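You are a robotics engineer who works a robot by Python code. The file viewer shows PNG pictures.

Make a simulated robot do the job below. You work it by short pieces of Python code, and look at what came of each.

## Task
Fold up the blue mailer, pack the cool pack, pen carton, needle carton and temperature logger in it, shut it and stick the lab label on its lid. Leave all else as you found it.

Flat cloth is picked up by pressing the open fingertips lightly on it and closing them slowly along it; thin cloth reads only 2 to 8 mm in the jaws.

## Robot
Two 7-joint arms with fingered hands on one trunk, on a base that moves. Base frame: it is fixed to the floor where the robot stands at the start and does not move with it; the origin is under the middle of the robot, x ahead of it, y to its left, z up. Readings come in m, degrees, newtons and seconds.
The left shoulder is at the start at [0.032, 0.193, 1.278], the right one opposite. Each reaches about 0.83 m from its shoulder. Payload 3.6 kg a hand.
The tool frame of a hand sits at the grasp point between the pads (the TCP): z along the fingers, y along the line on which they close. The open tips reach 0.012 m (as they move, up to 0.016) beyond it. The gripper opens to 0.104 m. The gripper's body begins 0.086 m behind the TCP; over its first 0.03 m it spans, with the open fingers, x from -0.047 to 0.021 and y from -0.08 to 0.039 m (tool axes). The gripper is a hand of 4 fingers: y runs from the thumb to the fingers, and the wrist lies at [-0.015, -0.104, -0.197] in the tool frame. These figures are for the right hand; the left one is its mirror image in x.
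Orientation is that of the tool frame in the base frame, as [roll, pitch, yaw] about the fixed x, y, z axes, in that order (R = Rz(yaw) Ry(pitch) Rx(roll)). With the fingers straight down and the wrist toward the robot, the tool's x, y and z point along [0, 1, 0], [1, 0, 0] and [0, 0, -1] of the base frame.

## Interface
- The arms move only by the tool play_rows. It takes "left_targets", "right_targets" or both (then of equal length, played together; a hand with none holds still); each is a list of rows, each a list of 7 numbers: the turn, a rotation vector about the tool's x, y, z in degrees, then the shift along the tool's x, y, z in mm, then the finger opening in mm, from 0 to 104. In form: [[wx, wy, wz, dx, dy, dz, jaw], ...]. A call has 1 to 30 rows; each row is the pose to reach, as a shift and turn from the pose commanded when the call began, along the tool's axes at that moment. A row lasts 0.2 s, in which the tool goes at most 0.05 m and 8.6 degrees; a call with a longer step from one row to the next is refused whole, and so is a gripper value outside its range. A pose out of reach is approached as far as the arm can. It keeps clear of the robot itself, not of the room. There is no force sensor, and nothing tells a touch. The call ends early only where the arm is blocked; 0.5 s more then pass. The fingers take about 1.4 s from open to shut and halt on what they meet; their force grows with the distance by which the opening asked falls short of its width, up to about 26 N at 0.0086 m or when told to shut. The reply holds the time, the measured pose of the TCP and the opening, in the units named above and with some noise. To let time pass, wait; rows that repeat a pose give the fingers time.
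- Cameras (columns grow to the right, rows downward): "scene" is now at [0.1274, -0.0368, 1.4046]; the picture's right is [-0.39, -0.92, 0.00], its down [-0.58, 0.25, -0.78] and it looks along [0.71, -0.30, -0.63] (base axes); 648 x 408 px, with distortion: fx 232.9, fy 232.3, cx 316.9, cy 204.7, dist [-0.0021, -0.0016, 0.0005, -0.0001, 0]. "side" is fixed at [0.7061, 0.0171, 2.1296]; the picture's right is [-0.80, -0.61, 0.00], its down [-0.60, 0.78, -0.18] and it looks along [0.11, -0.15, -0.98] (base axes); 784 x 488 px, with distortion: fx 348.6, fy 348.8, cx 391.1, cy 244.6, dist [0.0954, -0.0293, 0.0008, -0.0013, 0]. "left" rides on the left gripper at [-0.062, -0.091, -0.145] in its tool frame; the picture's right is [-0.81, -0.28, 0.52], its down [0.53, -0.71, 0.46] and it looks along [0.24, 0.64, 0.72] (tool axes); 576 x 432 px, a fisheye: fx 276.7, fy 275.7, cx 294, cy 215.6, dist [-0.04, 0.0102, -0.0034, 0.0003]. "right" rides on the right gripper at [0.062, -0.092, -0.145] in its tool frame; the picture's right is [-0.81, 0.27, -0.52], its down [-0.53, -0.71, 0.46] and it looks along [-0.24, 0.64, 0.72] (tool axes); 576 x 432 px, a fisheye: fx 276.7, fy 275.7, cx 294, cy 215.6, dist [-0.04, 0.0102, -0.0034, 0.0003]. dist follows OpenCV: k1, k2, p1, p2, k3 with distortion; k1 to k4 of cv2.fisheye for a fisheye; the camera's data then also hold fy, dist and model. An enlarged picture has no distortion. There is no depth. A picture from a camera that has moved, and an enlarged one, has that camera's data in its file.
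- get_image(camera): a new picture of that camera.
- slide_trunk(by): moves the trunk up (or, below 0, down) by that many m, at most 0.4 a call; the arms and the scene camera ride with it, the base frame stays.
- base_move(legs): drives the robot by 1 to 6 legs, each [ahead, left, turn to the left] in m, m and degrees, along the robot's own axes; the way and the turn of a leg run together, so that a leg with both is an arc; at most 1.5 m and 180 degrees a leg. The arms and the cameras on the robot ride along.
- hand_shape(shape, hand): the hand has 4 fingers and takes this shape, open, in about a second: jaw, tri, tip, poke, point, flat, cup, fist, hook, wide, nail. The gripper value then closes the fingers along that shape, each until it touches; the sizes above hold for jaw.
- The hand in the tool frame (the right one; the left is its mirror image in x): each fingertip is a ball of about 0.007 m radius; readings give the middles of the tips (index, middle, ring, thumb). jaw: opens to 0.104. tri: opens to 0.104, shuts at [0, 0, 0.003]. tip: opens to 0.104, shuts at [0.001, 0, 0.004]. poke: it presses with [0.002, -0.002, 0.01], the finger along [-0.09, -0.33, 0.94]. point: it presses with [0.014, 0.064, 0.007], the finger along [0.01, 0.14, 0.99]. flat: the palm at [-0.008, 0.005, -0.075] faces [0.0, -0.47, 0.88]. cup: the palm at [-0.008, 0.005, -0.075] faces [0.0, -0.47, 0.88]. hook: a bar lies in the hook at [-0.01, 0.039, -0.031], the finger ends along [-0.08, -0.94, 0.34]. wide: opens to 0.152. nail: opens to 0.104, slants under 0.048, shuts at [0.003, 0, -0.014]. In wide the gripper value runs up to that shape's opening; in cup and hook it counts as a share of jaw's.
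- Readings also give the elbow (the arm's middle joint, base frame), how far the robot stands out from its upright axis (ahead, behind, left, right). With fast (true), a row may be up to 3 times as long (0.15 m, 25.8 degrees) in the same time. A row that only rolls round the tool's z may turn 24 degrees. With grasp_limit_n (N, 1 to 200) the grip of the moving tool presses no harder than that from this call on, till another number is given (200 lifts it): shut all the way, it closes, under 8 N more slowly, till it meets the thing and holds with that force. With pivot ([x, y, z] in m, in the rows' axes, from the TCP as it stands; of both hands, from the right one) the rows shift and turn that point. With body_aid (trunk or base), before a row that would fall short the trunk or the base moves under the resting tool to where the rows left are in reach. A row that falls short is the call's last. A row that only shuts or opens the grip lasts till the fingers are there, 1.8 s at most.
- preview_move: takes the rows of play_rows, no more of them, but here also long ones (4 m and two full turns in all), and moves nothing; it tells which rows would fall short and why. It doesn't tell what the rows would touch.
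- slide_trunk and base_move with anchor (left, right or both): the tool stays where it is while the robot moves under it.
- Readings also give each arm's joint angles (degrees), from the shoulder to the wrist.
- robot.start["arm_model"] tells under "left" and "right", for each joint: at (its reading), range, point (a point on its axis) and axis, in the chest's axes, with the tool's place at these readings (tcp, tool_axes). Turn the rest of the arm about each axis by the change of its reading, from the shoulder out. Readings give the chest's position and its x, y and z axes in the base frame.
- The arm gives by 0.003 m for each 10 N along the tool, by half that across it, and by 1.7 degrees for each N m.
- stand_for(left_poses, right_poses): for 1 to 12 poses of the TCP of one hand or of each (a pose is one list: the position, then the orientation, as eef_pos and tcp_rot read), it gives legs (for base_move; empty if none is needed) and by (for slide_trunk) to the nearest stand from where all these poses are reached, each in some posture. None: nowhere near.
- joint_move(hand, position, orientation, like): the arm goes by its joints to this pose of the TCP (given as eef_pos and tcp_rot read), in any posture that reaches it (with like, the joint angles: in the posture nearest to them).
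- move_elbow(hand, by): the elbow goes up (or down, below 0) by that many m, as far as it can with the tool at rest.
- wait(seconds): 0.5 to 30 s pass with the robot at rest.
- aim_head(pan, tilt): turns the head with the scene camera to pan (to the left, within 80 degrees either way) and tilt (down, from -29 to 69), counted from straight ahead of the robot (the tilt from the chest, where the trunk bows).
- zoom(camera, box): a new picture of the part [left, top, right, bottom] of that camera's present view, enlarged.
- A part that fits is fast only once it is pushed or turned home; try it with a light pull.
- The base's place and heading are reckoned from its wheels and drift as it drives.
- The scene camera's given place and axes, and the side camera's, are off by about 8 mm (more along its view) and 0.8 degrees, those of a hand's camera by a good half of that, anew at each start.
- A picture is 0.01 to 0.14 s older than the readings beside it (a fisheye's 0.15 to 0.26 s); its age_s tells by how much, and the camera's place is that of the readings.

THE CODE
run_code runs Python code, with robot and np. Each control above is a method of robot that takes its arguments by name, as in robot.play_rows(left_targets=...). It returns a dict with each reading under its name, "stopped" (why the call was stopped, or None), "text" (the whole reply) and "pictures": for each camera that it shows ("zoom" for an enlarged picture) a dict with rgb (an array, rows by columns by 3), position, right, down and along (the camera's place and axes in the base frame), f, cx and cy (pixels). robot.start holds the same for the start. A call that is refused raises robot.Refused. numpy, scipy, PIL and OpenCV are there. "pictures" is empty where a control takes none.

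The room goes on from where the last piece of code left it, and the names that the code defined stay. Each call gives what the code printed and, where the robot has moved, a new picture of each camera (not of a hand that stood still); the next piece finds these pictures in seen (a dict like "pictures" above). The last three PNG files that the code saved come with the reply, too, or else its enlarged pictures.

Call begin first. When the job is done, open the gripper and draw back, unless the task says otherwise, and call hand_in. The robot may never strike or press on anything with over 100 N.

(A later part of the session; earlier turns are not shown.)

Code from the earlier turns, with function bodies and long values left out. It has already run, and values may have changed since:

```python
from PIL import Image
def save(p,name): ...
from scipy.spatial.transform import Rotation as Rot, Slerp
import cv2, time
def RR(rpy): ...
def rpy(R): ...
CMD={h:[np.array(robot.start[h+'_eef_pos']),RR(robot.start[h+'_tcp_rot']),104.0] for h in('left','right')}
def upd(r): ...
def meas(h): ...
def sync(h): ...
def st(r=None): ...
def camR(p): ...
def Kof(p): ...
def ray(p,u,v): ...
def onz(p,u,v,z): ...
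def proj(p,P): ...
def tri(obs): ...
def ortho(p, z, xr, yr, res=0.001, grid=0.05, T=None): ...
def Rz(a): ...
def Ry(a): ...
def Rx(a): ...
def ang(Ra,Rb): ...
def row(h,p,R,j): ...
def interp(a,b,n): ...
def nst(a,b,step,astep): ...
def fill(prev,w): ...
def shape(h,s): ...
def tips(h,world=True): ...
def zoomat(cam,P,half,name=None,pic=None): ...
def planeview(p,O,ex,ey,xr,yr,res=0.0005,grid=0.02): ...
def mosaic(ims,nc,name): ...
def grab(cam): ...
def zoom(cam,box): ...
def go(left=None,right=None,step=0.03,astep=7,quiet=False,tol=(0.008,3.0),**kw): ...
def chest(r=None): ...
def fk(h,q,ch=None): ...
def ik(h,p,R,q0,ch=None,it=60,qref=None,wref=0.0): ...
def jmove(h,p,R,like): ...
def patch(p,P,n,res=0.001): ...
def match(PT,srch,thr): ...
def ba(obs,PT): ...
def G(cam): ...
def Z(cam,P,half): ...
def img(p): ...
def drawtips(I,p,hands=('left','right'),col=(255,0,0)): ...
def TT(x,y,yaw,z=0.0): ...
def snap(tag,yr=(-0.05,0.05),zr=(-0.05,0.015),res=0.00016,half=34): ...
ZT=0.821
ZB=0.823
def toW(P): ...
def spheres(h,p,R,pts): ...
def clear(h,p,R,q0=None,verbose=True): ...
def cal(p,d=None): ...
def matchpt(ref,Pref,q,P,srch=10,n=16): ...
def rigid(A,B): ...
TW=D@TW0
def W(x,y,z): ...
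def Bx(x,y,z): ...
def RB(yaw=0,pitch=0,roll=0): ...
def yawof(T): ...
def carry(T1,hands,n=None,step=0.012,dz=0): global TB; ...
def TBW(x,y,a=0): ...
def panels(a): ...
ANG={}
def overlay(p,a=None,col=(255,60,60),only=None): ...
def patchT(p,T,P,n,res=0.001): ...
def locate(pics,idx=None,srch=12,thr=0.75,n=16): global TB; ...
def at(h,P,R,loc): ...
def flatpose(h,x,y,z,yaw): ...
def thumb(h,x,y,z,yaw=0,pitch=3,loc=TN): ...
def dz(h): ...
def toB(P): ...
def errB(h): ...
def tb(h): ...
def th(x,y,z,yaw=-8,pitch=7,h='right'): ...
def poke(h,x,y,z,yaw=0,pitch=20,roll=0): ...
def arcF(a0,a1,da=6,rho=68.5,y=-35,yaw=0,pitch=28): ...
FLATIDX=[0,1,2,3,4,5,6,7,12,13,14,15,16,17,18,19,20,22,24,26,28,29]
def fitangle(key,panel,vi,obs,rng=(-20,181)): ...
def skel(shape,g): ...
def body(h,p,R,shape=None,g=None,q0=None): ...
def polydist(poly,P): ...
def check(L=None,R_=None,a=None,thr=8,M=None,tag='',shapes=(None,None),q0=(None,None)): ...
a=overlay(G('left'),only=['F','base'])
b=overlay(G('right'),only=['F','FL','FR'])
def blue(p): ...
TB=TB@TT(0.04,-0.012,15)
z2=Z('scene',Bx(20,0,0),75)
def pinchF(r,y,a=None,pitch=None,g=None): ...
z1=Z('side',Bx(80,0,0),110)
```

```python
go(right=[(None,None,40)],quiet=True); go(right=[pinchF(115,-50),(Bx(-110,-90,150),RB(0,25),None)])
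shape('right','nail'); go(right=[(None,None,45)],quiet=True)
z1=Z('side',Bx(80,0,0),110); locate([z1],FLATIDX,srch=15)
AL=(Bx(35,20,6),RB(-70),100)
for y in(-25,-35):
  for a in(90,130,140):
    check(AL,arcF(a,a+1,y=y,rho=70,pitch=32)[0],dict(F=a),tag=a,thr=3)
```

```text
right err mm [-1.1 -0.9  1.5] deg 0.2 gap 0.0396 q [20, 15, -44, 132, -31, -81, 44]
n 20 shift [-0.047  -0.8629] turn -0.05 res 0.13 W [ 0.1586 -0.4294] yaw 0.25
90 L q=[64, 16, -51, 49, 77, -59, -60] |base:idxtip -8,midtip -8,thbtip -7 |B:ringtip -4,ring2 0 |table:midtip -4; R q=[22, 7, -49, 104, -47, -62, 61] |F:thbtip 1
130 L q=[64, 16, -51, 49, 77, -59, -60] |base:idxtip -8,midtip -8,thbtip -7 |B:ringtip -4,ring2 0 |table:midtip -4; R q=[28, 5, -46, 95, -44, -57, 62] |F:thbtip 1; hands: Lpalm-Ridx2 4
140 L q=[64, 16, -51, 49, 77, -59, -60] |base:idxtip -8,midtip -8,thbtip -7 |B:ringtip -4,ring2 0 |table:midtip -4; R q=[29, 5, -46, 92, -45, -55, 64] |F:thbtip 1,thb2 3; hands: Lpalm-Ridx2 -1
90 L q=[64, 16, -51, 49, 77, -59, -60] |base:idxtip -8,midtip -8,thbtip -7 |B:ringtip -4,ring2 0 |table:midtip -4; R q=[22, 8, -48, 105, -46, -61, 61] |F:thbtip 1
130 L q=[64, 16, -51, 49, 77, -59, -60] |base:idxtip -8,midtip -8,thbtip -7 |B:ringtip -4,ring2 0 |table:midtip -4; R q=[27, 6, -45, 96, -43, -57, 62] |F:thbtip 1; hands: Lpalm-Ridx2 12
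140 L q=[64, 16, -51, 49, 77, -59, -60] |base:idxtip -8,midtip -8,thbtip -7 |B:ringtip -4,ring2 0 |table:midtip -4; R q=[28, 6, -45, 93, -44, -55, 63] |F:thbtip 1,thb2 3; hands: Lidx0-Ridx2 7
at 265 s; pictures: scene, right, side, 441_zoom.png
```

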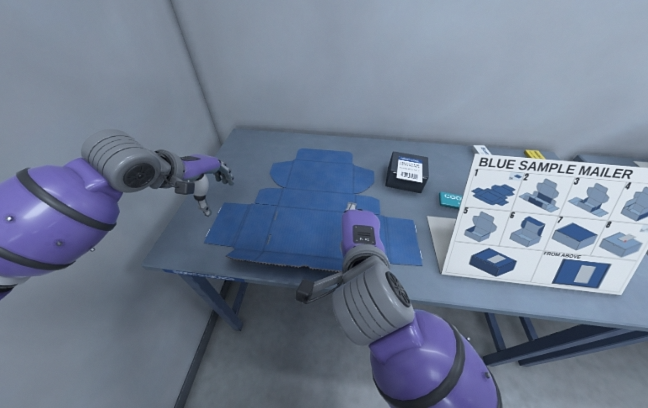

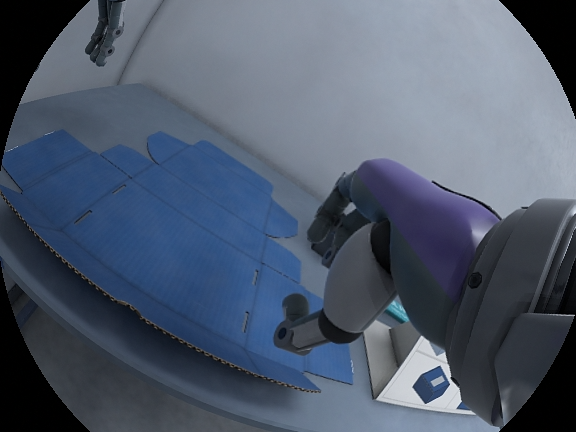

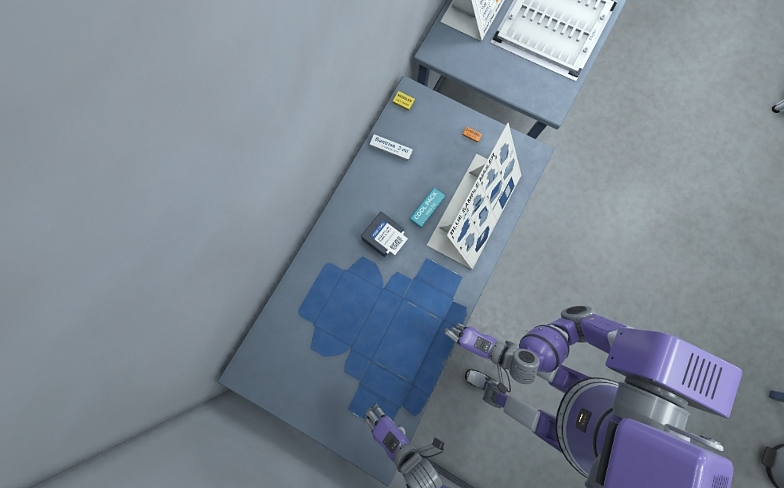

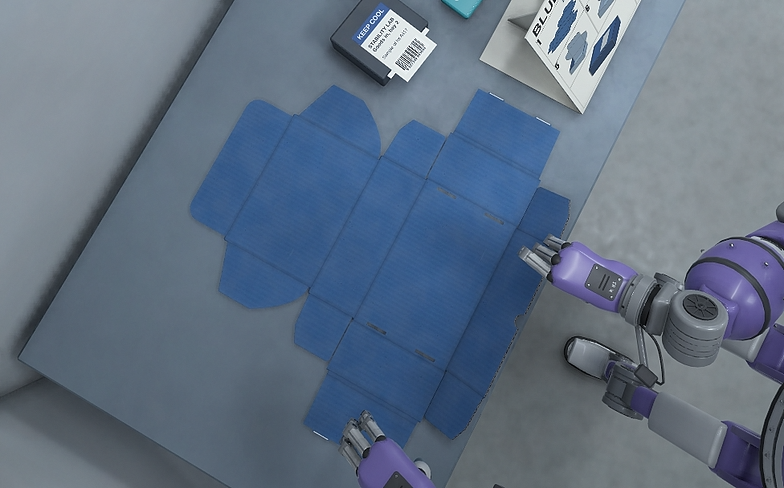

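```python
go(left=[(Bx(28,60,150),RB(-70),100),(Bx(28,20,22),None,None)])
go(left=[(Bx(28,20,5),None,None)],step=0.005,tol=(0.014,4)); print(toB(tips('left')).round(1).tolist())
K=dict(y=-33,rho=71,pitch=32,yaw=-12)
go(right=[th(-175,-33,100,-12,32),th(-178,-33,45,-12,32),th(-146,-33,43,-12,32)],step=0.02)
go(right=arcF(45,75,da=4,**K)); z1=Z('side',Bx(80,0,0),100); locate([z1],FLATIDX,srch=25)
go(right=arcF(75,100,da=4,**K)); z1=Z('side',Bx(80,0,0),100); locate([z1],FLATIDX,srch=25)
ANG['F']=100; mosaic([overlay(G('left'),only=['F','base']),overlay(G('right'),only=['F','FL','FR'])],2,'a.png')
```

```text
left err mm [-1.2 -0.2  2. ] deg 0.3 gap 0.0977 q [61, 18, -46, 58, 71, -63, -56]
left err mm [ 0.8 -0.7  6. ] deg 1.0 gap 0.097 q [61, 16, -45, 54, 72, -61, -59]
[[42.8, -34.2, 7.7], [57.2, -29.7, 9.4], [73.8, -25.7, 12.4], [8.8, 73.2, 8.3]]
right err mm [-1.9 -1.8  0.6] deg 0.1 gap 0.0449 q [17, 7, -56, 103, -60, -75, 75]
right err mm [-2.  -0.8  0.5] deg 0.2 gap 0.0444 q [22, 5, -53, 102, -55, -75, 70]
n 18 shift [ 0.9575 -0.0983] turn 0.00 res 0.07 W [ 0.1596 -0.4295] yaw 0.26
right err mm [-0.9 -0.2  0.9] deg 0.1 gap 0.0441 q [26, 4, -51, 99, -52, -73, 69]
n 18 shift [-0.0357  0.0026] turn -0.03 res 0.09 W [ 0.1595 -0.4295] yaw 0.22
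at 276 s; pictures: scene, right, left, side, a.png
```

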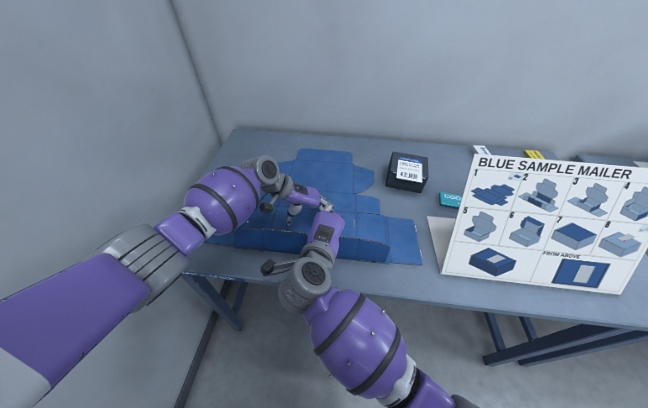

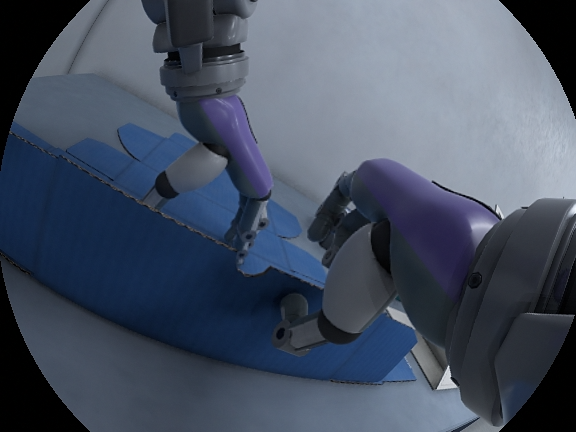

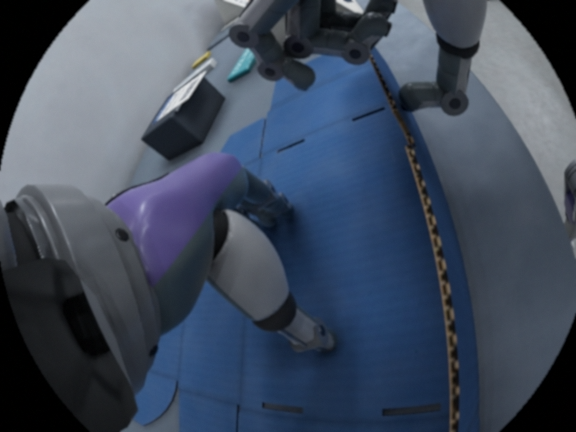

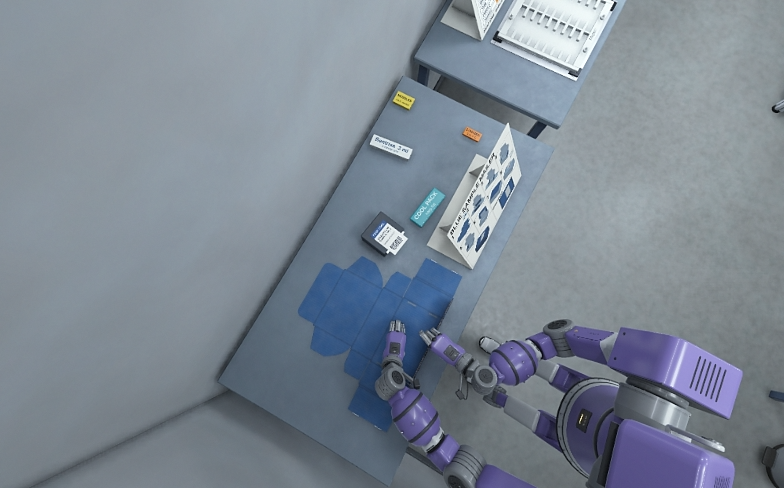

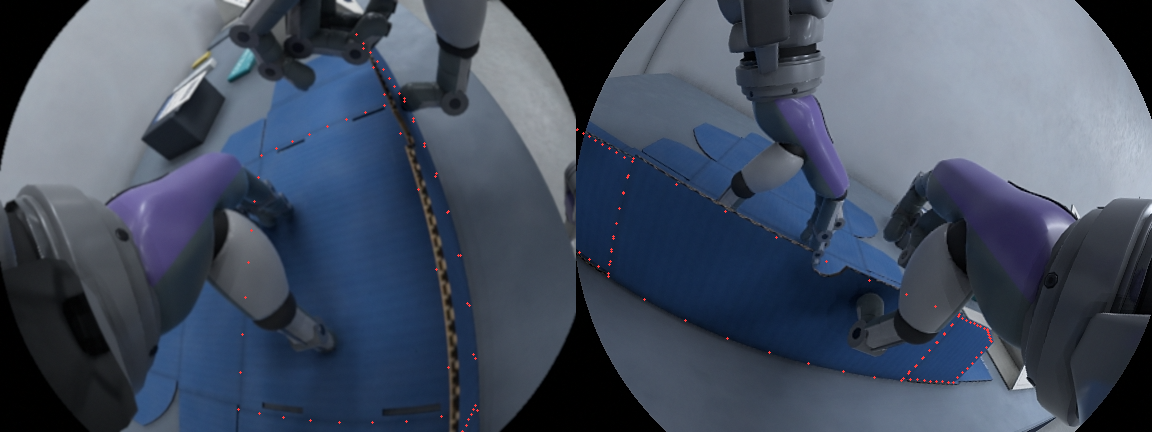

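```python
go(right=arcF(100,122,da=4,**K)); upd(robot.wait(seconds=1.0))
ANG['F']=122; a=overlay(G('left'),only=['F','base'])
go(right=arcF(122,70,**K)); upd(robot.wait(seconds=0.5))
ANG['F']=90; L1=G('left'); z1=Z('side',Bx(-60,0,40),45)
mosaic([a,overlay(L1,only=['F','base']),overlay(z1)],3,'a.png')
```

```text
right err mm [-1.7 -0.5  1.8] deg 0.2 gap 0.0449 q [29, 3, -50, 93, -50, -71, 70]
right err mm [-0.2 -0.9  1.5] deg 0.1 gap 0.045 q [22, 6, -54, 102, -56, -76, 71]
at 284 s; pictures: scene, right, left, side
```

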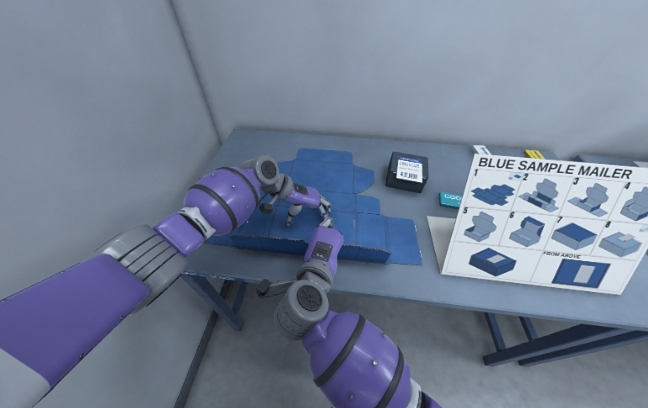

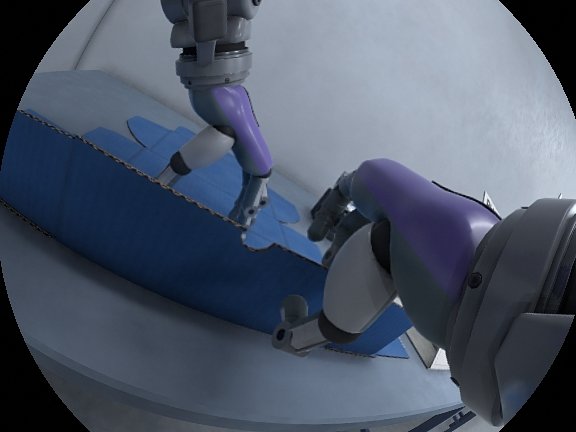

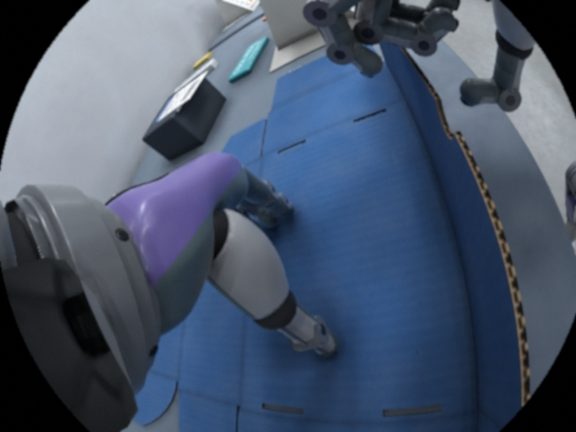

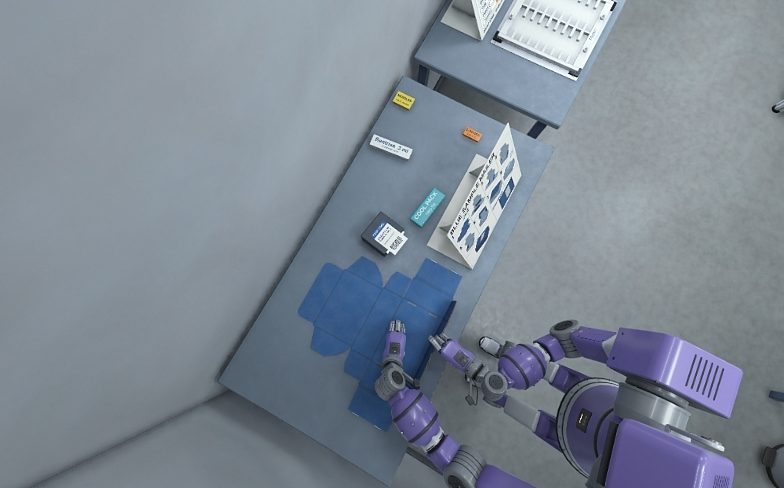

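```python
def hingeangle(p,u,v,O,ax,e0,e1,r):
    """angle of a point at radius r from a hinge (box mm) seen at pixel u,v; returns the solutions (angle, place along axis)"""
    o,d=ray(p,u,v); o=toB(o)[0]-np.array(O); d=d@TB[:3,:3]; e0=np.array(e0,float);e1=np.array(e1,float)
    a=np.array([o@e0,o@e1]); b=np.array([d@e0,d@e1]); ts=np.roots([b@b,2*a@b,a@a-r*r]).real
    return [(round(float(np.degrees(np.arctan2(*(a+t*b)[::-1]))),1),round(float((o+t*d)@np.array(ax)),1)) for t in sorted(ts)]
for uv in[(527,400),(510,270),(480,180)]: print(hingeangle(L1,*uv,(-82,0,1.5),(0,1,0),(-1,0,0),(0,0,1),82))
ANG['F']=82
NP=[0]
def show(ims,nc=None,h=None):
    if h: ims=[i.resize((int(i.width*h/i.height),h),Image.LANCZOS) for i in ims]
    NP[0]+=1; mosaic(ims,nc or len(ims),'v%03d.png'%NP[0])
show([a,overlay(L1,only=['F','base']),overlay(z1)],h=400)
```

```text
[(85.6, 108.4), (-55.6, 144.0)]
[(86.0, 69.3), (-56.7, 33.0)]
[(85.9, 36.7), (-56.5, -59.6)]
at 284 s; pictures: v001.png
```

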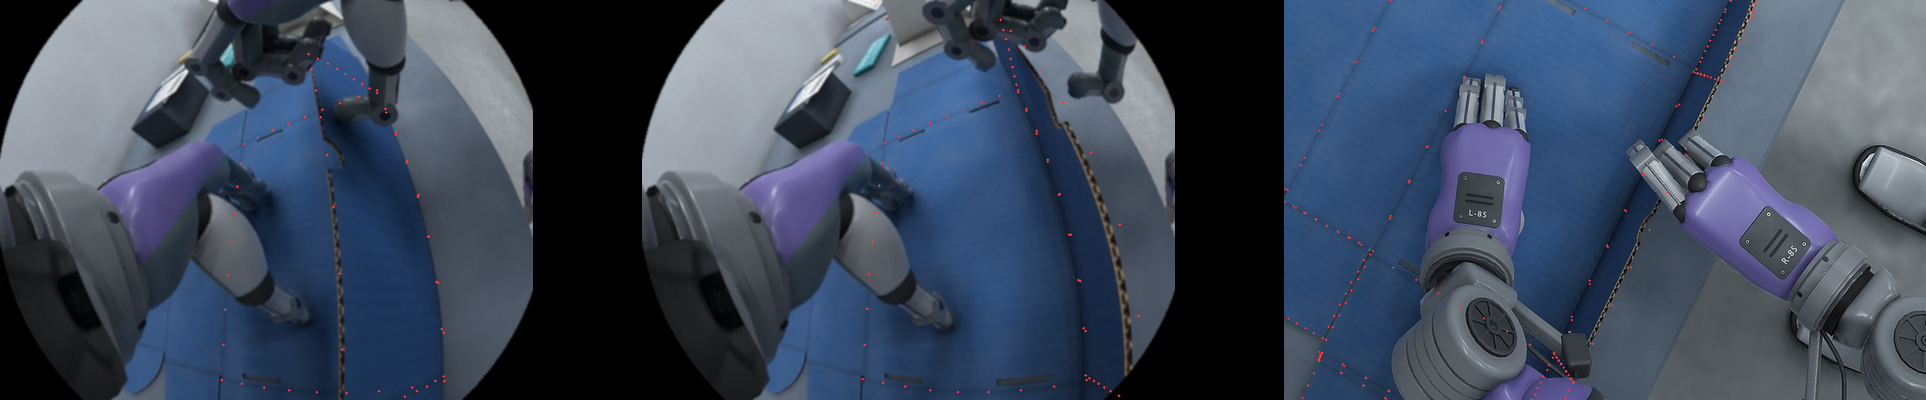

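```python
go(right=arcF(70,126,da=4,**K)); upd(robot.wait(seconds=1.0))
go(right=arcF(126,72,**K)); upd(robot.wait(seconds=0.5))
L1=G('left'); ANG['F']=89
def edgeangle(p,v,u0,u1,*args):
    im=p['rgb'][v-2:v+3,u0:u1].astype(float).mean(0); s=im[:,0]-im[:,2]*0.9; u=u0+np.argmax(np.convolve(s,np.ones(5),'same')); return u,hingeangle(p,u,v,*args)[0]
for v in(400,330,270): print(edgeangle(L1,v,440,560,(-82,0,1.5),(0,1,0),(-1,0,0),(0,0,1),82))
go(right=[th(-120,-33,70,-12,32),th(-120,-33,125,-12,32),(Bx(-70,-80,150),RB(0,10),None)])
go(left=[(Bx(28,20,60),None,None),(Bx(28,60,150),None,None),(Bx(10,220,160),RB(-15,5),None)],tol=(0.01,4))
sd=G('side'); zz=Z('side',W(0.4,-0.75,ZT),60)
ortho(zz,ZT+0.06,(0.25,0.6),(-0.95,-0.6),0.0005,0.02,TW).save('d1.png')
```

```text
right err mm [-1.7 -0.5  0.9] deg 0.1 gap 0.0452 q [30, 2, -49, 92, -51, -70, 70]
right err mm [-0.1 -1.  -1.1] deg 0.2 gap 0.0451 q [22, 5, -53, 102, -56, -75, 70]
(np.int64(488), (94.0, 105.0))
(np.int64(487), (93.3, 84.5))
(np.int64(473), (94.1, 66.1))
right err mm [0.2 1.  0.3] deg 0.3 gap 0.0451 q [36, 12, -41, 121, -10, -94, 42]
left err mm [-0.6 -0.4  2.5] deg 0.5 gap 0.0953 q [48, 50, -30, 100, 50, -63, 12]
at 297 s; pictures: scene, right, left, side, d1.png
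```

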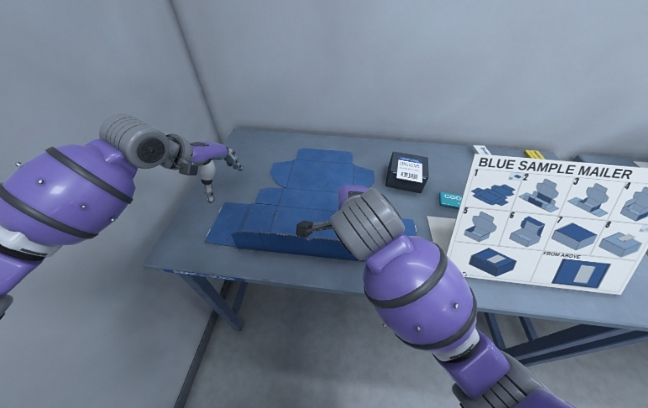

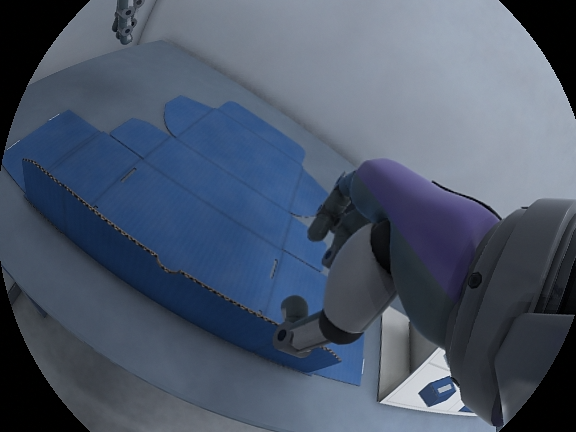

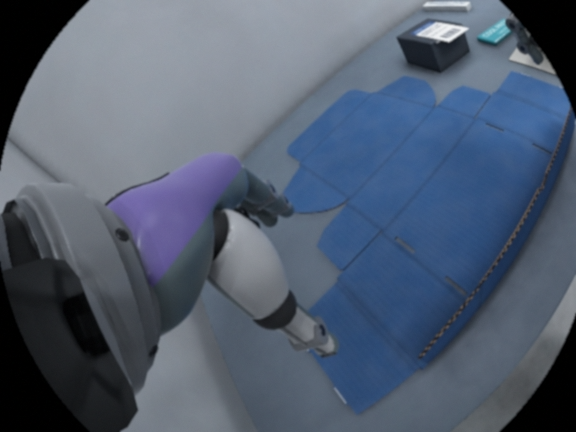

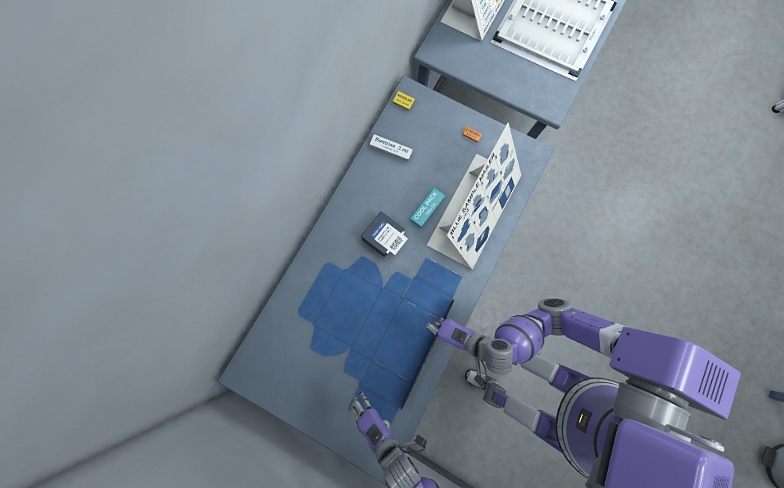

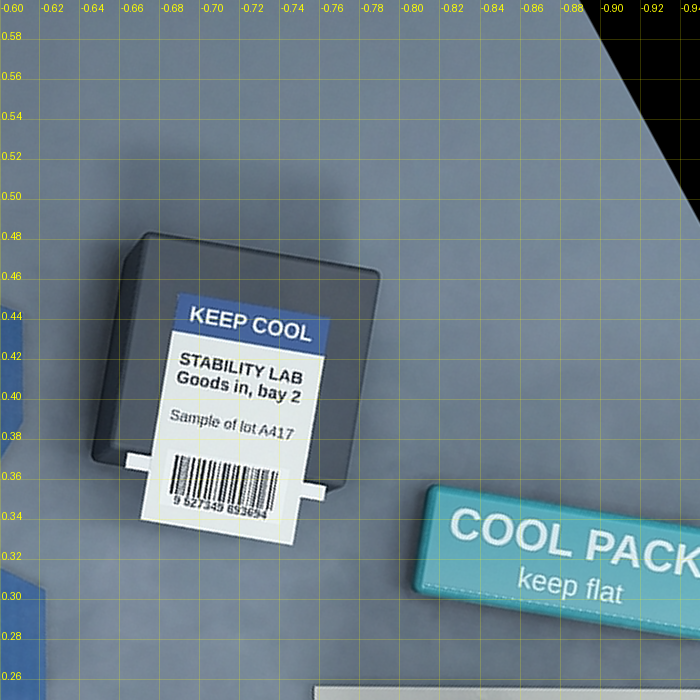

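```python
ANG['F']=93
shape('right','jaw'); go(right=[(None,None,40)],quiet=True)
locate([Z('side',Bx(80,0,0),110)],FLATIDX,srch=10)
def pinchF(r,y,a=None,pitch=None,g=None,yaw=3.5):
    a=ANG['F'] if a is None else a; pitch=90-a if pitch is None else pitch
    return (Bx(-82-r*np.cos(np.radians(a)),y,1.5+r*np.sin(np.radians(a))),RB(yaw,pitch),g)
go(left=[(Bx(60,300,170),RB(0,10),None)],quiet=True)
check(R_=pinchF(60,48,pitch=2,g=40))
go(right=[pinchF(140,48,pitch=2,g=40),pinchF(60,48,pitch=2)],step=0.02)
go(right=[(None,None,0)],grasp_limit_n=22)
carry(TBW(0.125,-0.39,28),('right',))
z1=Z('side',Bx(80,0,0),110); locate([z1],FLATIDX,srch=25); print(toB(meas('right')[0])); show([overlay(z1)])
```

```text
n 18 shift [ 0.0415 -0.0221] turn -0.01 res 0.04 W [ 0.1596 -0.4295] yaw 0.22
 R q=[38, -4, -50, 93, -14, -85, 48]
right err mm [ 0.3  0.2 -2.2] deg 0.2 gap 0.0409 q [45, 1, -59, 93, -7, -87, 58]
right err mm [ 0.3  0.2 -2.3] deg 0.2 gap 0.0001 q [45, 1, -59, 93, -7, -87, 58]
right err mm [ 1.  -0.2 -1.2] deg 0.1 gap 0.0001 q [44, 12, -62, 106, 8, -76, 38]
locate failed 0
[[-78.2475  47.2326  60.2   ]]
at 309 s; pictures: scene, right, left, side, v002.png
```

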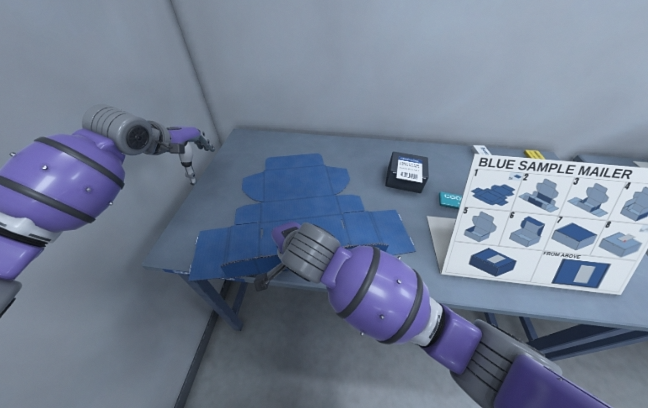

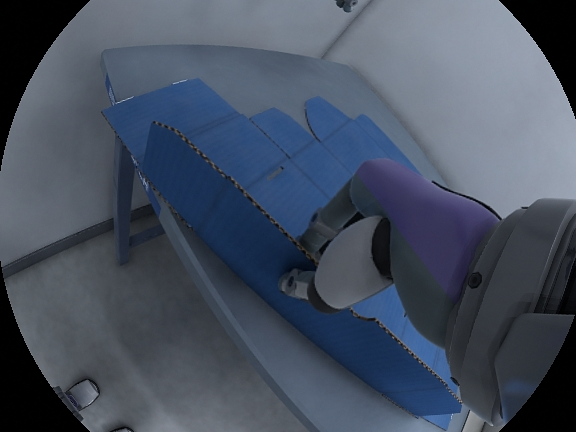

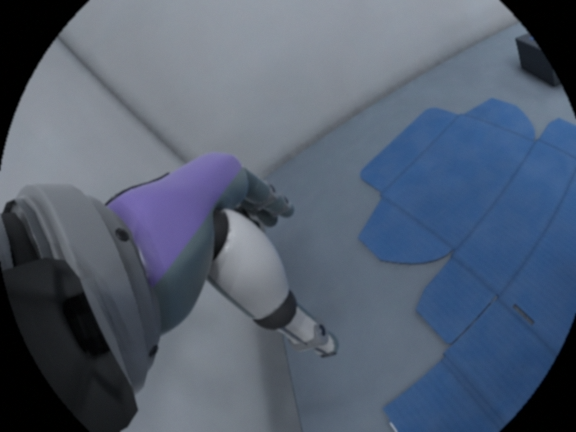

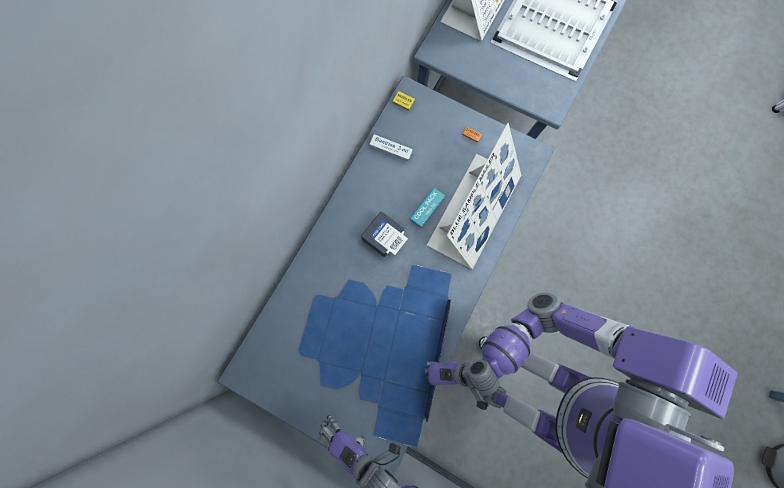

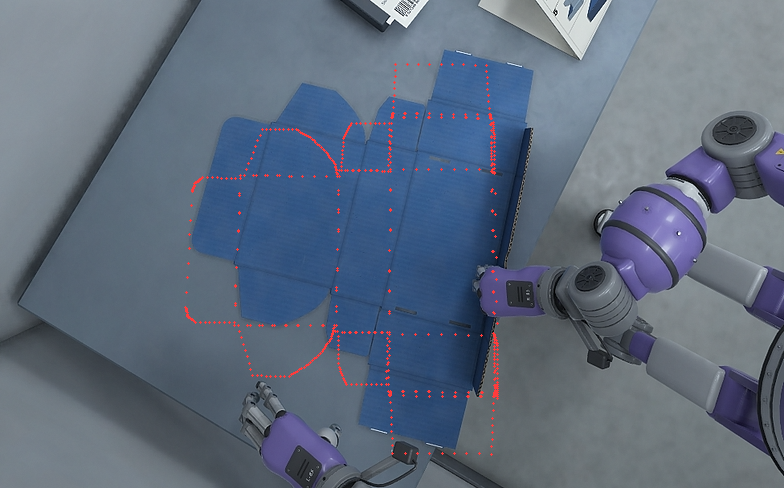

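```python
from scipy.optimize import minimize
def blue(p):
    im=p['rgb'].astype(np.float32); s=im.sum(2)+15
    return ((im[...,2]-im[...,0])/s>0.15)&((im[...,1]-im[...,0])/s>0.03)&((im[...,2]-im[...,1])/s>0.07)
def sil(p,T,a,sc=1):
    H,W_=p['rgb'].shape[:2]; m=np.zeros((H,W_),np.uint8)
    for k,poly in panels(a)[0].items():
        if p.get('model')=='fisheye': poly=np.concatenate([np.linspace(poly[i],poly[(i+1)%len(poly)],7)[:-1] for i in range(len(poly))])
        Q=(poly*0.001)@T[:3,:3].T+T[:3,3]+[0,0,ZT]
        cv2.fillPoly(m,[np.round(proj(p,Q)*16).astype(np.int32)],1,shift=4)
    return m
def silfit(pics,keys=(),pose=True,init=(0.02,0.02,6),aw=12):
    global TB
    bs=[blue(p) for p in pics]; n0=3 if pose else 0
    def un(x):
        T=TB@TT(x[0],x[1],x[2]) if pose else TB; a=dict(ANG); a.update({k:ANG.get(k,0)+x[n0+i] for i,k in enumerate(keys)}); return T,a
    def f(x):
        T,a=un(x); e=0
        for p,b in zip(pics,bs):
            m=sil(p,T,a)>0; e+=(b&~m).sum()+0.5*(m&~b).sum()
        return e
    st_=np.array((list(init) if pose else [])+[aw]*len(keys),float); x=np.zeros(len(st_))
    for sc in(1,0.3):
        r=minimize(f,x,method='Nelder-Mead',options=dict(initial_simplex=np.vstack([x,x+np.diag(st_*sc)]),xatol=2e-4,fatol=5,maxfev=120*len(st_))); x=r.x
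    TB,a=un(x); ANG.update(a)
    print('silfit W',toW(TB[:3,3])[0,:2],'yaw %.1f'%(yawof(TB)-yawof(TW)),{k:round(float(ANG[k]),1) for k in keys})
t0=time.time(); silfit([z1]); print(time.time()-t0); locate([z1],FLATIDX,srch=12); print(toB(meas('right')[0])); show([overlay(z1)])
NI=(1,30,-13.5)
def idx(h,x,y,z,yaw=0,pitch=-25,roll=0,g=None): R=RB(yaw,pitch,roll); return (at(h,Bx(x,y,z),R,NI),R,g)
print(toW([0.0901,-0.0751,0]),toW(Bx(303,155,0)))
check(idx('left',325,152,20,g=45),shapes=('nail',None))
```

```text
silfit W [ 0.121  -0.4101] yaw 15.0 {}
0.7319772243499756
n 20 shift [ 0.6414 -0.6073] turn 0.11 res 0.28 W [ 0.1217 -0.4105] yaw 15.08
[[-78.3333  47.522   60.2   ]]
[[-0.3645 -0.4896  0.    ]] [[ 0.374  -0.1821  0.821 ]]
 L q=[80, 14, -48, 21, 38, -65, 15] IKFAIL 0.152
at 309 s; pictures: v003.png
```

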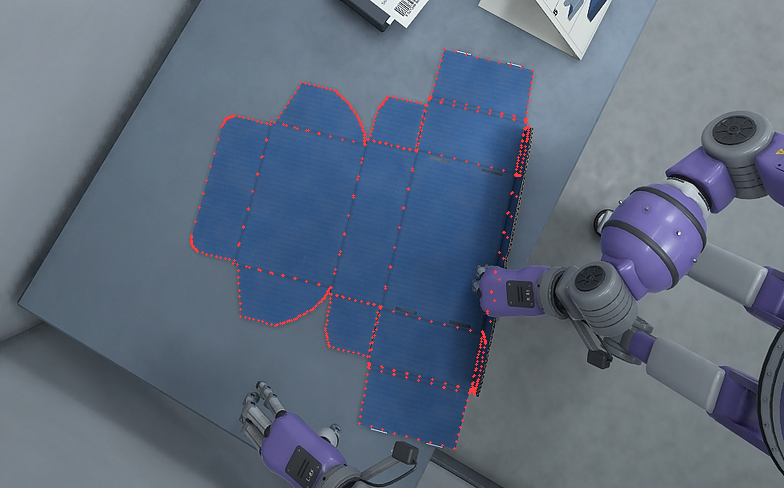

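```python
check(R_=(None,Rz(25)@CMD['right'][1],0))
carry(TBW(0.12,-0.405,28),('right',))
z1=Z('side',Bx(80,0,0),110); silfit([z1])
carry(TBW(0.125,-0.41,42),('right',))
z1=Z('side',Bx(80,0,0),110); silfit([z1])
go(right=[(None,None,40)],quiet=True); go(right=[(CMD['right'][0]+[0,0,0.07],None,None)])
z1=Z('side',Bx(80,0,0),110); locate([z1],FLATIDX,srch=15); show([overlay(z1)])
```

```text
R q=[52, 18, -65, 103, 32, -63, 15] |F:idxtip -8,idx2 -6,thbtip -1
right err mm [ 0.5  0.3 -0.8] deg 0.4 gap 0.0001 q [47, 19, -64, 108, 20, -69, 28]
silfit W [ 0.1189 -0.4059] yaw 26.8 {}
right err mm [-1.1 -0.1 -0.4] deg 0.4 gap 0.0001 q [52, 26, -64, 107, 38, -60, 10]
silfit W [ 0.1236 -0.4097] yaw 42.3 {}
right err mm [-1.   1.   1.2] deg 0.2 gap 0.0386 q [58, 26, -61, 114, 43, -70, 14]
n 16 shift [-0.1225 -0.0037] turn 0.03 res 0.08 W [ 0.1235 -0.4098] yaw 42.38
at 316 s; pictures: scene, right, side, v004.png
```

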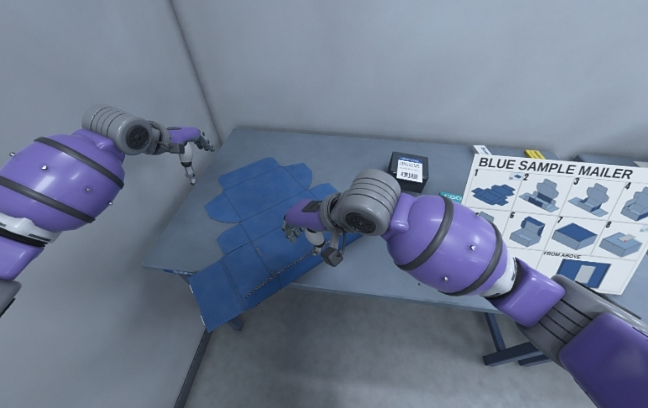

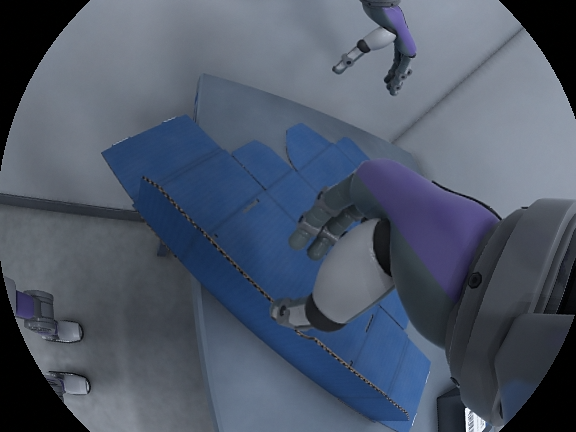

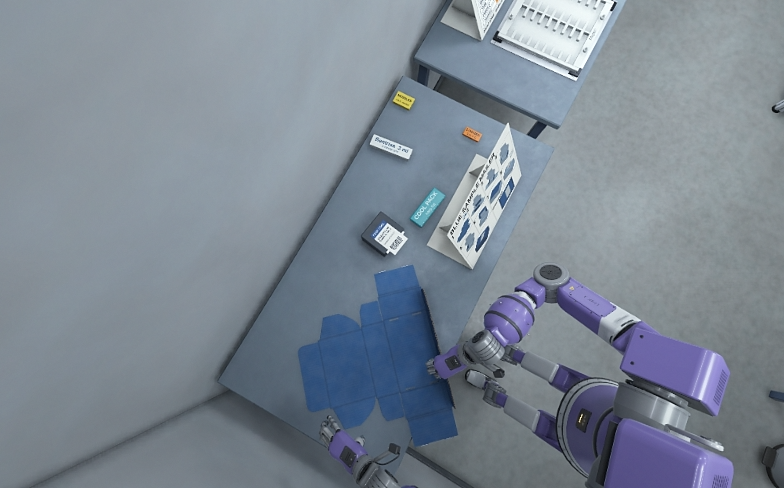

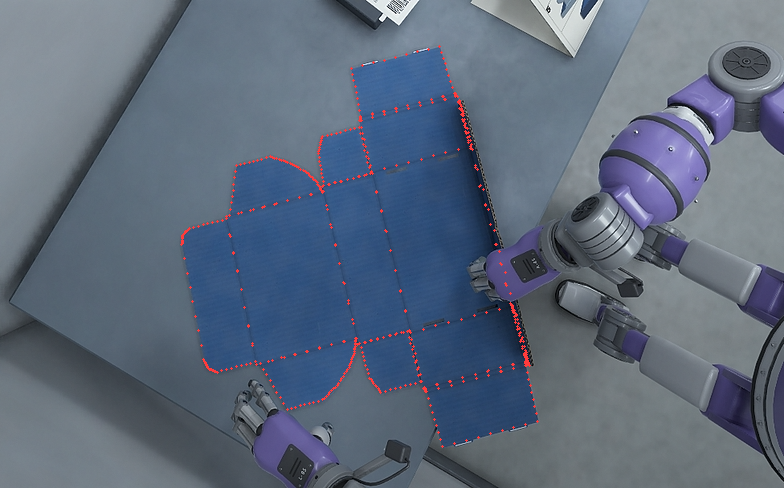

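```python
r=upd(robot.slide_trunk(by=-0.05,anchor='both')); print(r['stopped'],r['chest position']); sync('left');sync('right')
shape('left','nail'); go(left=[(None,None,45)],quiet=True); ANG['F']=90
def arcB(al,rho=212,y=152,pitch=None,yaw=0):
    pitch=np.interp(al,[0,30,90,140],[-22,-22,0,10]) if pitch is None else pitch
    a=np.radians(al-2.2); return idx('left',82+rho*np.cos(a),y,1.5+rho*np.sin(a),yaw,pitch)
q=(None,None)
for yaw in(0,-15):
    check(idx('left',322,152,12,yaw,-22,g=45),tag='pre')
AR1=(Bx(15,0,8),RB(20),90); AR2=(Bx(0,-240,8),RB(0),100)
for al in(8,30,60,75):
    q=check(arcB(al),AR1,dict(ANG,B=al-6,lid=9),tag=al,thr=4,q0=q)
for al in(40,90,120,145):
    q=check(arcB(al),AR2,dict(ANG,B=al-13,lid=20),tag=al,thr=4,q0=q)
check(R_=pinchF(60,103,pitch=0,g=40),tag='pinch')
```

```text
None [0.1264, -0.0681, 1.2318]
pre L q=[77, 28, -31, 42, 32, -77, 38] |table:idx2 3
pre L q=[77, 31, -33, 41, 38, -74, 22] |table:idx2 3
8 L q=[70, 32, -30, 58, 32, -85, 45] |DL:idxtip -1,idx2 0,mid1 1; R q=[68, 16, -62, 85, 49, -59, -6] |base:midtip -6,idxtip -6,thbtip -5 |B:ringtip 1,ring2 4 |table:midtip -2
30 L q=[71, 36, -28, 74, 35, -99, 50] |DL:idxtip -1,idx2 1,mid1 1; R q=[68, 16, -62, 85, 49, -59, -6] |base:midtip -6,idxtip -6,thbtip -5 |B:ringtip 1,ring2 4 |table:midtip -2
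60 L q=[67, 42, -29, 106, 35, -113, 66] |DL:idxtip -1,idx2 2,mid1 2; R q=[68, 16, -62, 85, 49, -59, -6] |base:midtip -6,idxtip -6,thbtip -5 |B:ringtip 1,ring2 2 |table:midtip -2
75 L q=[78, 52, -47, 121, 44, -113, 86] |DL:idxtip -1,idx2 2,mid1 3; R q=[68, 16, -62, 85, 49, -59, -6] |base:midtip -6,idxtip -6,thbtip -5 |B:ringtip 0,ring2 1,mid2 4 |table:midtip -2
40 L q=[79, 48, -47, 86, 49, -95, 64] |DL:idxtip -1,idx2 1,mid1 4; R q=[76, 23, -52, 56, 64, -52, -22] |IR:midtip -6,idxtip -6,thbtip -5 |table:midtip -2 |CARD fore 22
90 L q=[96, 55, -73, 133, 50, -113, 106] |DL:idxtip -1,idx2 2; R q=[76, 23, -52, 56, 64, -52, -22] |IR:midtip -6,idxtip -6,thbtip -5 |table:midtip -2 |CARD fore 22
120 L q=[122, 35, -111, 142, 60, -113, 150] IKFAIL 0.035 |DL:idxtip -1,idx2 2; R q=[76, 23, -52, 56, 64, -52, -22] |IR:midtip -6,idxtip -6,thbtip -5 |table:midtip -2 |CARD fore 22
145 L q=[115, 11, -123, 142, 61, -113, 170] IKFAIL 0.034 |DL:idxtip -1,idx2 1; R q=[76, 23, -52, 56, 64, -52, -22] |IR:midtip -6,idxtip -6,thbtip -5 |table:midtip -2 |CARD fore 22
pinch R q=[58, 18, -67, 122, 21, -84, 35]
at 320 s; pictures: scene, left, side
```

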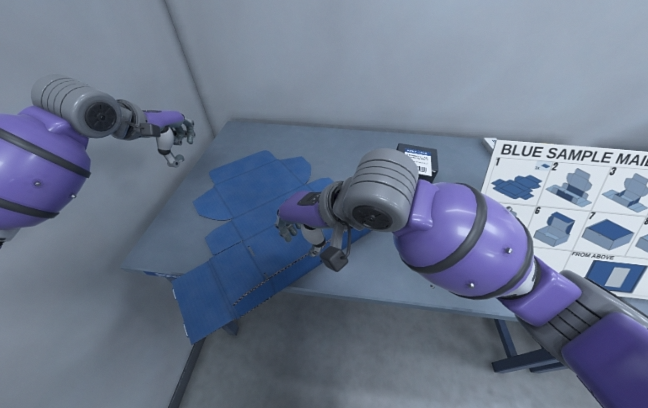

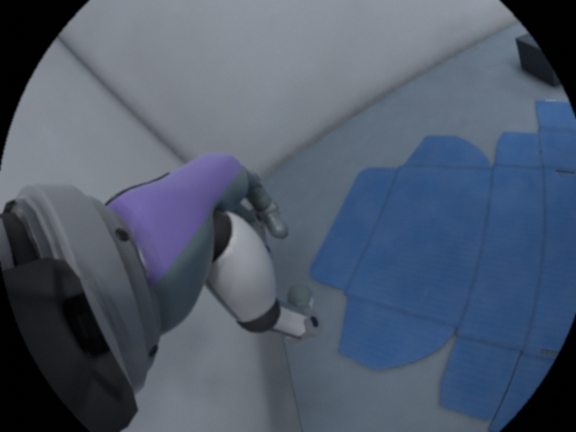

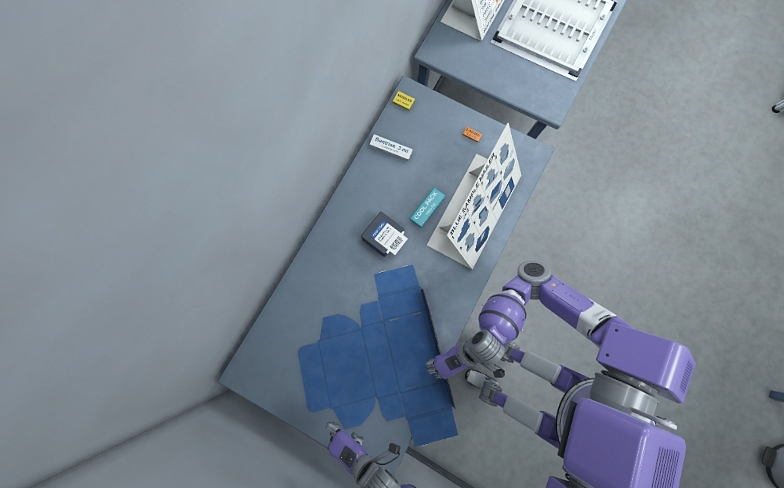

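```python
def applyM(h,M,pose=None):
    p,R,_=pose or CMD[h]; Q=M[:3,:3]@toB(p)[0]+M[:3,3]; return (Bx(*Q),TB[:3,:3]@M[:3,:3]@TB[:3,:3].T@R,None)
def Hm(p,ax,deg):
    M=np.eye(4); R=Rot.from_rotvec(np.array(ax,float)*np.radians(deg)).as_matrix(); p=np.array(p,float); M[:3,:3]=R; M[:3,3]=p-R@p; return M
go(right=[pinchF(130,103,pitch=0,g=40,yaw=0),pinchF(60,103,pitch=0,yaw=0)],step=0.02)
go(right=[(None,None,0)],grasp_limit_n=25)
P0=tuple(CMD['right'])
go(right=[applyM('right',Hm((0,-199,0),(1,0,0),a),P0) for a in(2,4,6,8)])
check(idx('left',326,152,80,-10,-22,g=45))
go(left=[idx('left',326,152,90,-10,-22,g=45)]); upd(robot.wait(seconds=0.5))
zl=Z('left',Bx(280,170,30),90); zs_=Z('scene',Bx(250,150,20),60); zt=Z('side',Bx(250,100,20),45)
show([img(zl),img(zs_),img(zt)],h=480)
```

```text
right err mm [-2.6 -0.8  0.4] deg 0.3 gap 0.0386 q [60, 17, -69, 122, 20, -86, 40]
right err mm [-3.  -0.  -0.5] deg 0.4 gap 0.0004 q [60, 17, -69, 122, 20, -86, 40]
right err mm [-1.8 -1.1  0.4] deg 0.5 gap 0.0003 q [61, 20, -60, 125, 32, -86, 39]
 L q=[81, 34, -32, 51, 38, -86, 30]
left err mm [ 0.2 -0.5 -0.9] deg 0.2 gap 0.0443 q [82, 34, -32, 52, 38, -87, 30]
at 328 s; pictures: scene, right, left, side
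```

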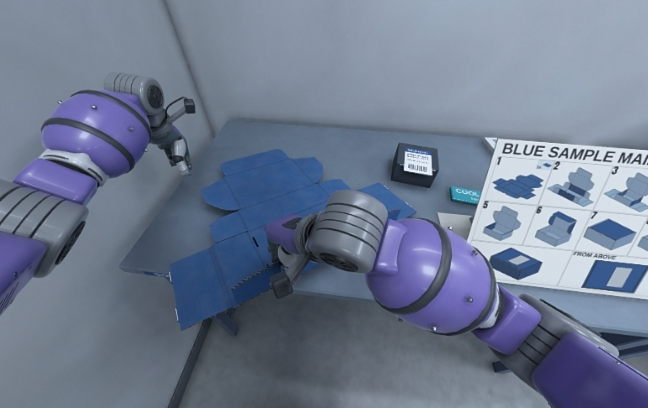

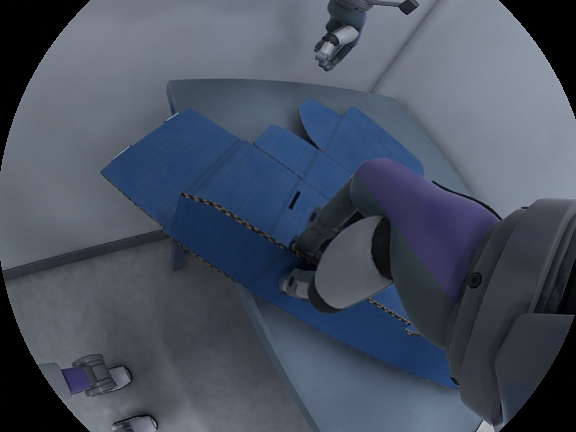

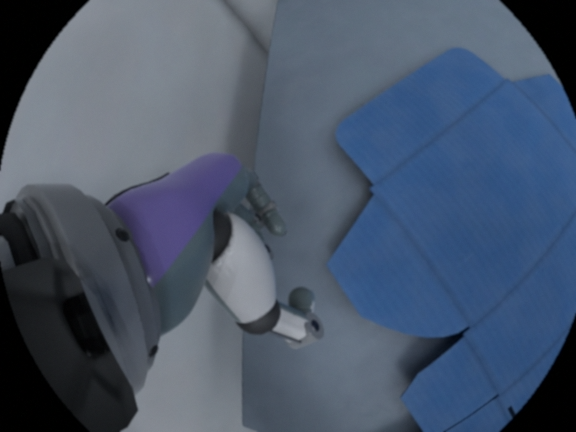

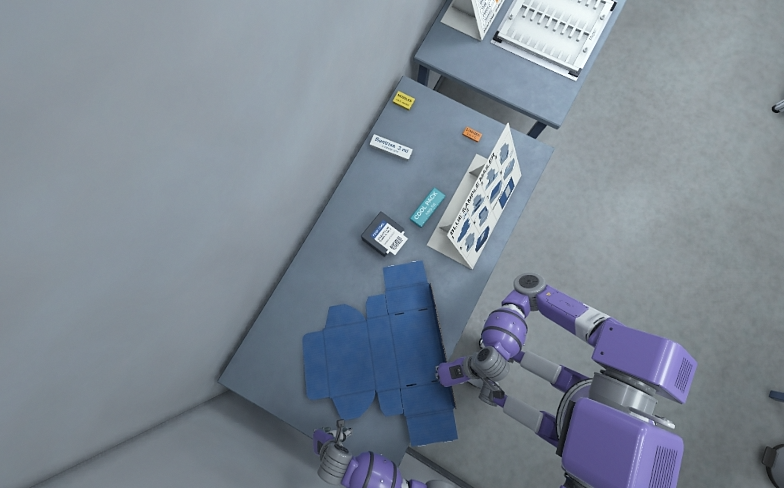

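```python
def show(ims,nc=None,h=None):
    if h: ims=[i.resize((int(i.width*h/i.height),h),Image.LANCZOS) for i in ims]
    nc=nc or len(ims); NP[0]+=1
    rows=[ims[i:i+nc] for i in range(0,len(ims),nc)]
    M=Image.new('RGB',(max(sum(i.width for i in r) for r in rows),sum(max(i.height for i in r) for r in rows))); y=0
    for r in rows:
        x=0
        for i in r: M.paste(i,(x,y)); x+=i.width
        y+=max(i.height for i in r)
    if M.width>1900: print('scaled',1900/M.width); M=M.resize((1900,int(M.height*1900/M.width)),Image.LANCZOS)
    M.save('v%03d.png'%NP[0])
Lp=G('left'); Rp=G('right'); Sp=G('scene')
for nm,o in dict(dust_far=[(Lp,329,264),(Rp,307,99),(Sp,203,193)],lid_corner=[(Lp,371,189),(Rp,341,117),(Sp,225,177)],ear=[(Lp,402,398),(Rp,268,124)]).items():
    P,e=tri(o); print(nm,toB(P),e)
show([img(zs_),img(zt)])
```

```text
dust_far [[287.6985 152.9983  23.9151]] [0.0021, 0.0032, 0.0046]
lid_corner [[317.7645  77.4494  16.0783]] [0.0026, 0.0013, 0.0034]
ear [[144.6961 178.0904  34.6112]] [0.0012, 0.0012]
at 328 s; pictures: v006.png
```

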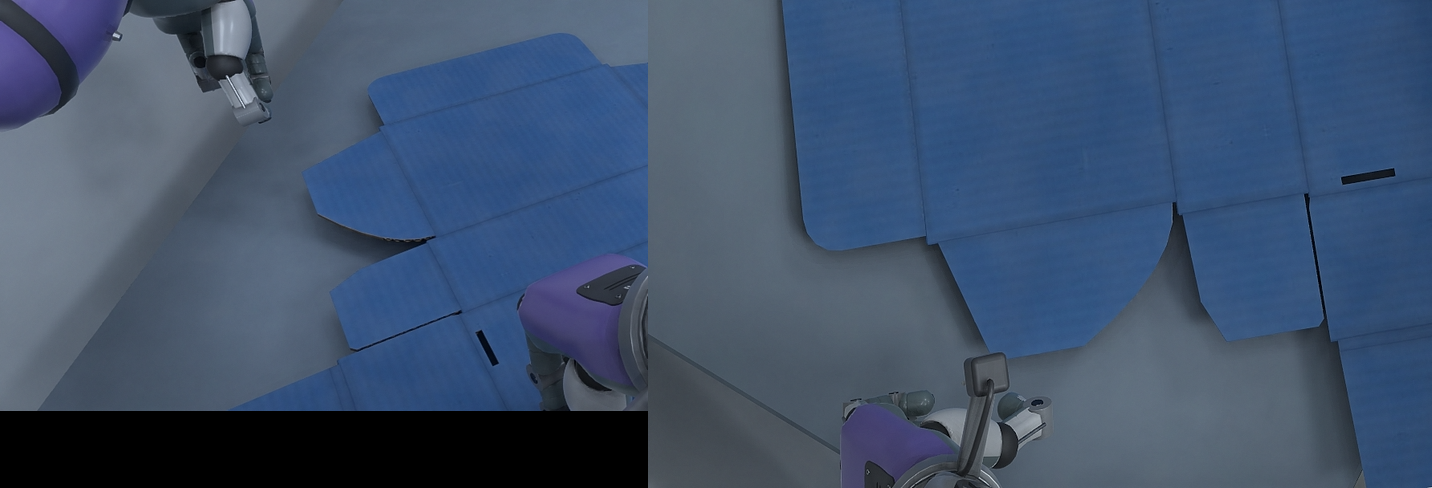

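```python
go(right=[applyM('right',Hm((0,-199,0),(1,0,0),a),P0) for a in(10,12,13)]); upd(robot.wait(seconds=0.5))
zl=Z('left',Bx(280,110,30),100); zs_=Z('scene',Bx(250,130,30),50); zr=Z('right',Bx(290,120,30),50)
show([img(zl),img(zs_),img(zr)])
```

```text
right err mm [-2.4  0.7  0.3] deg 0.5 gap 0.0003 q [62, 21, -55, 126, 40, -86, 39]
at 329 s; pictures: scene, right, side, v007.png
```

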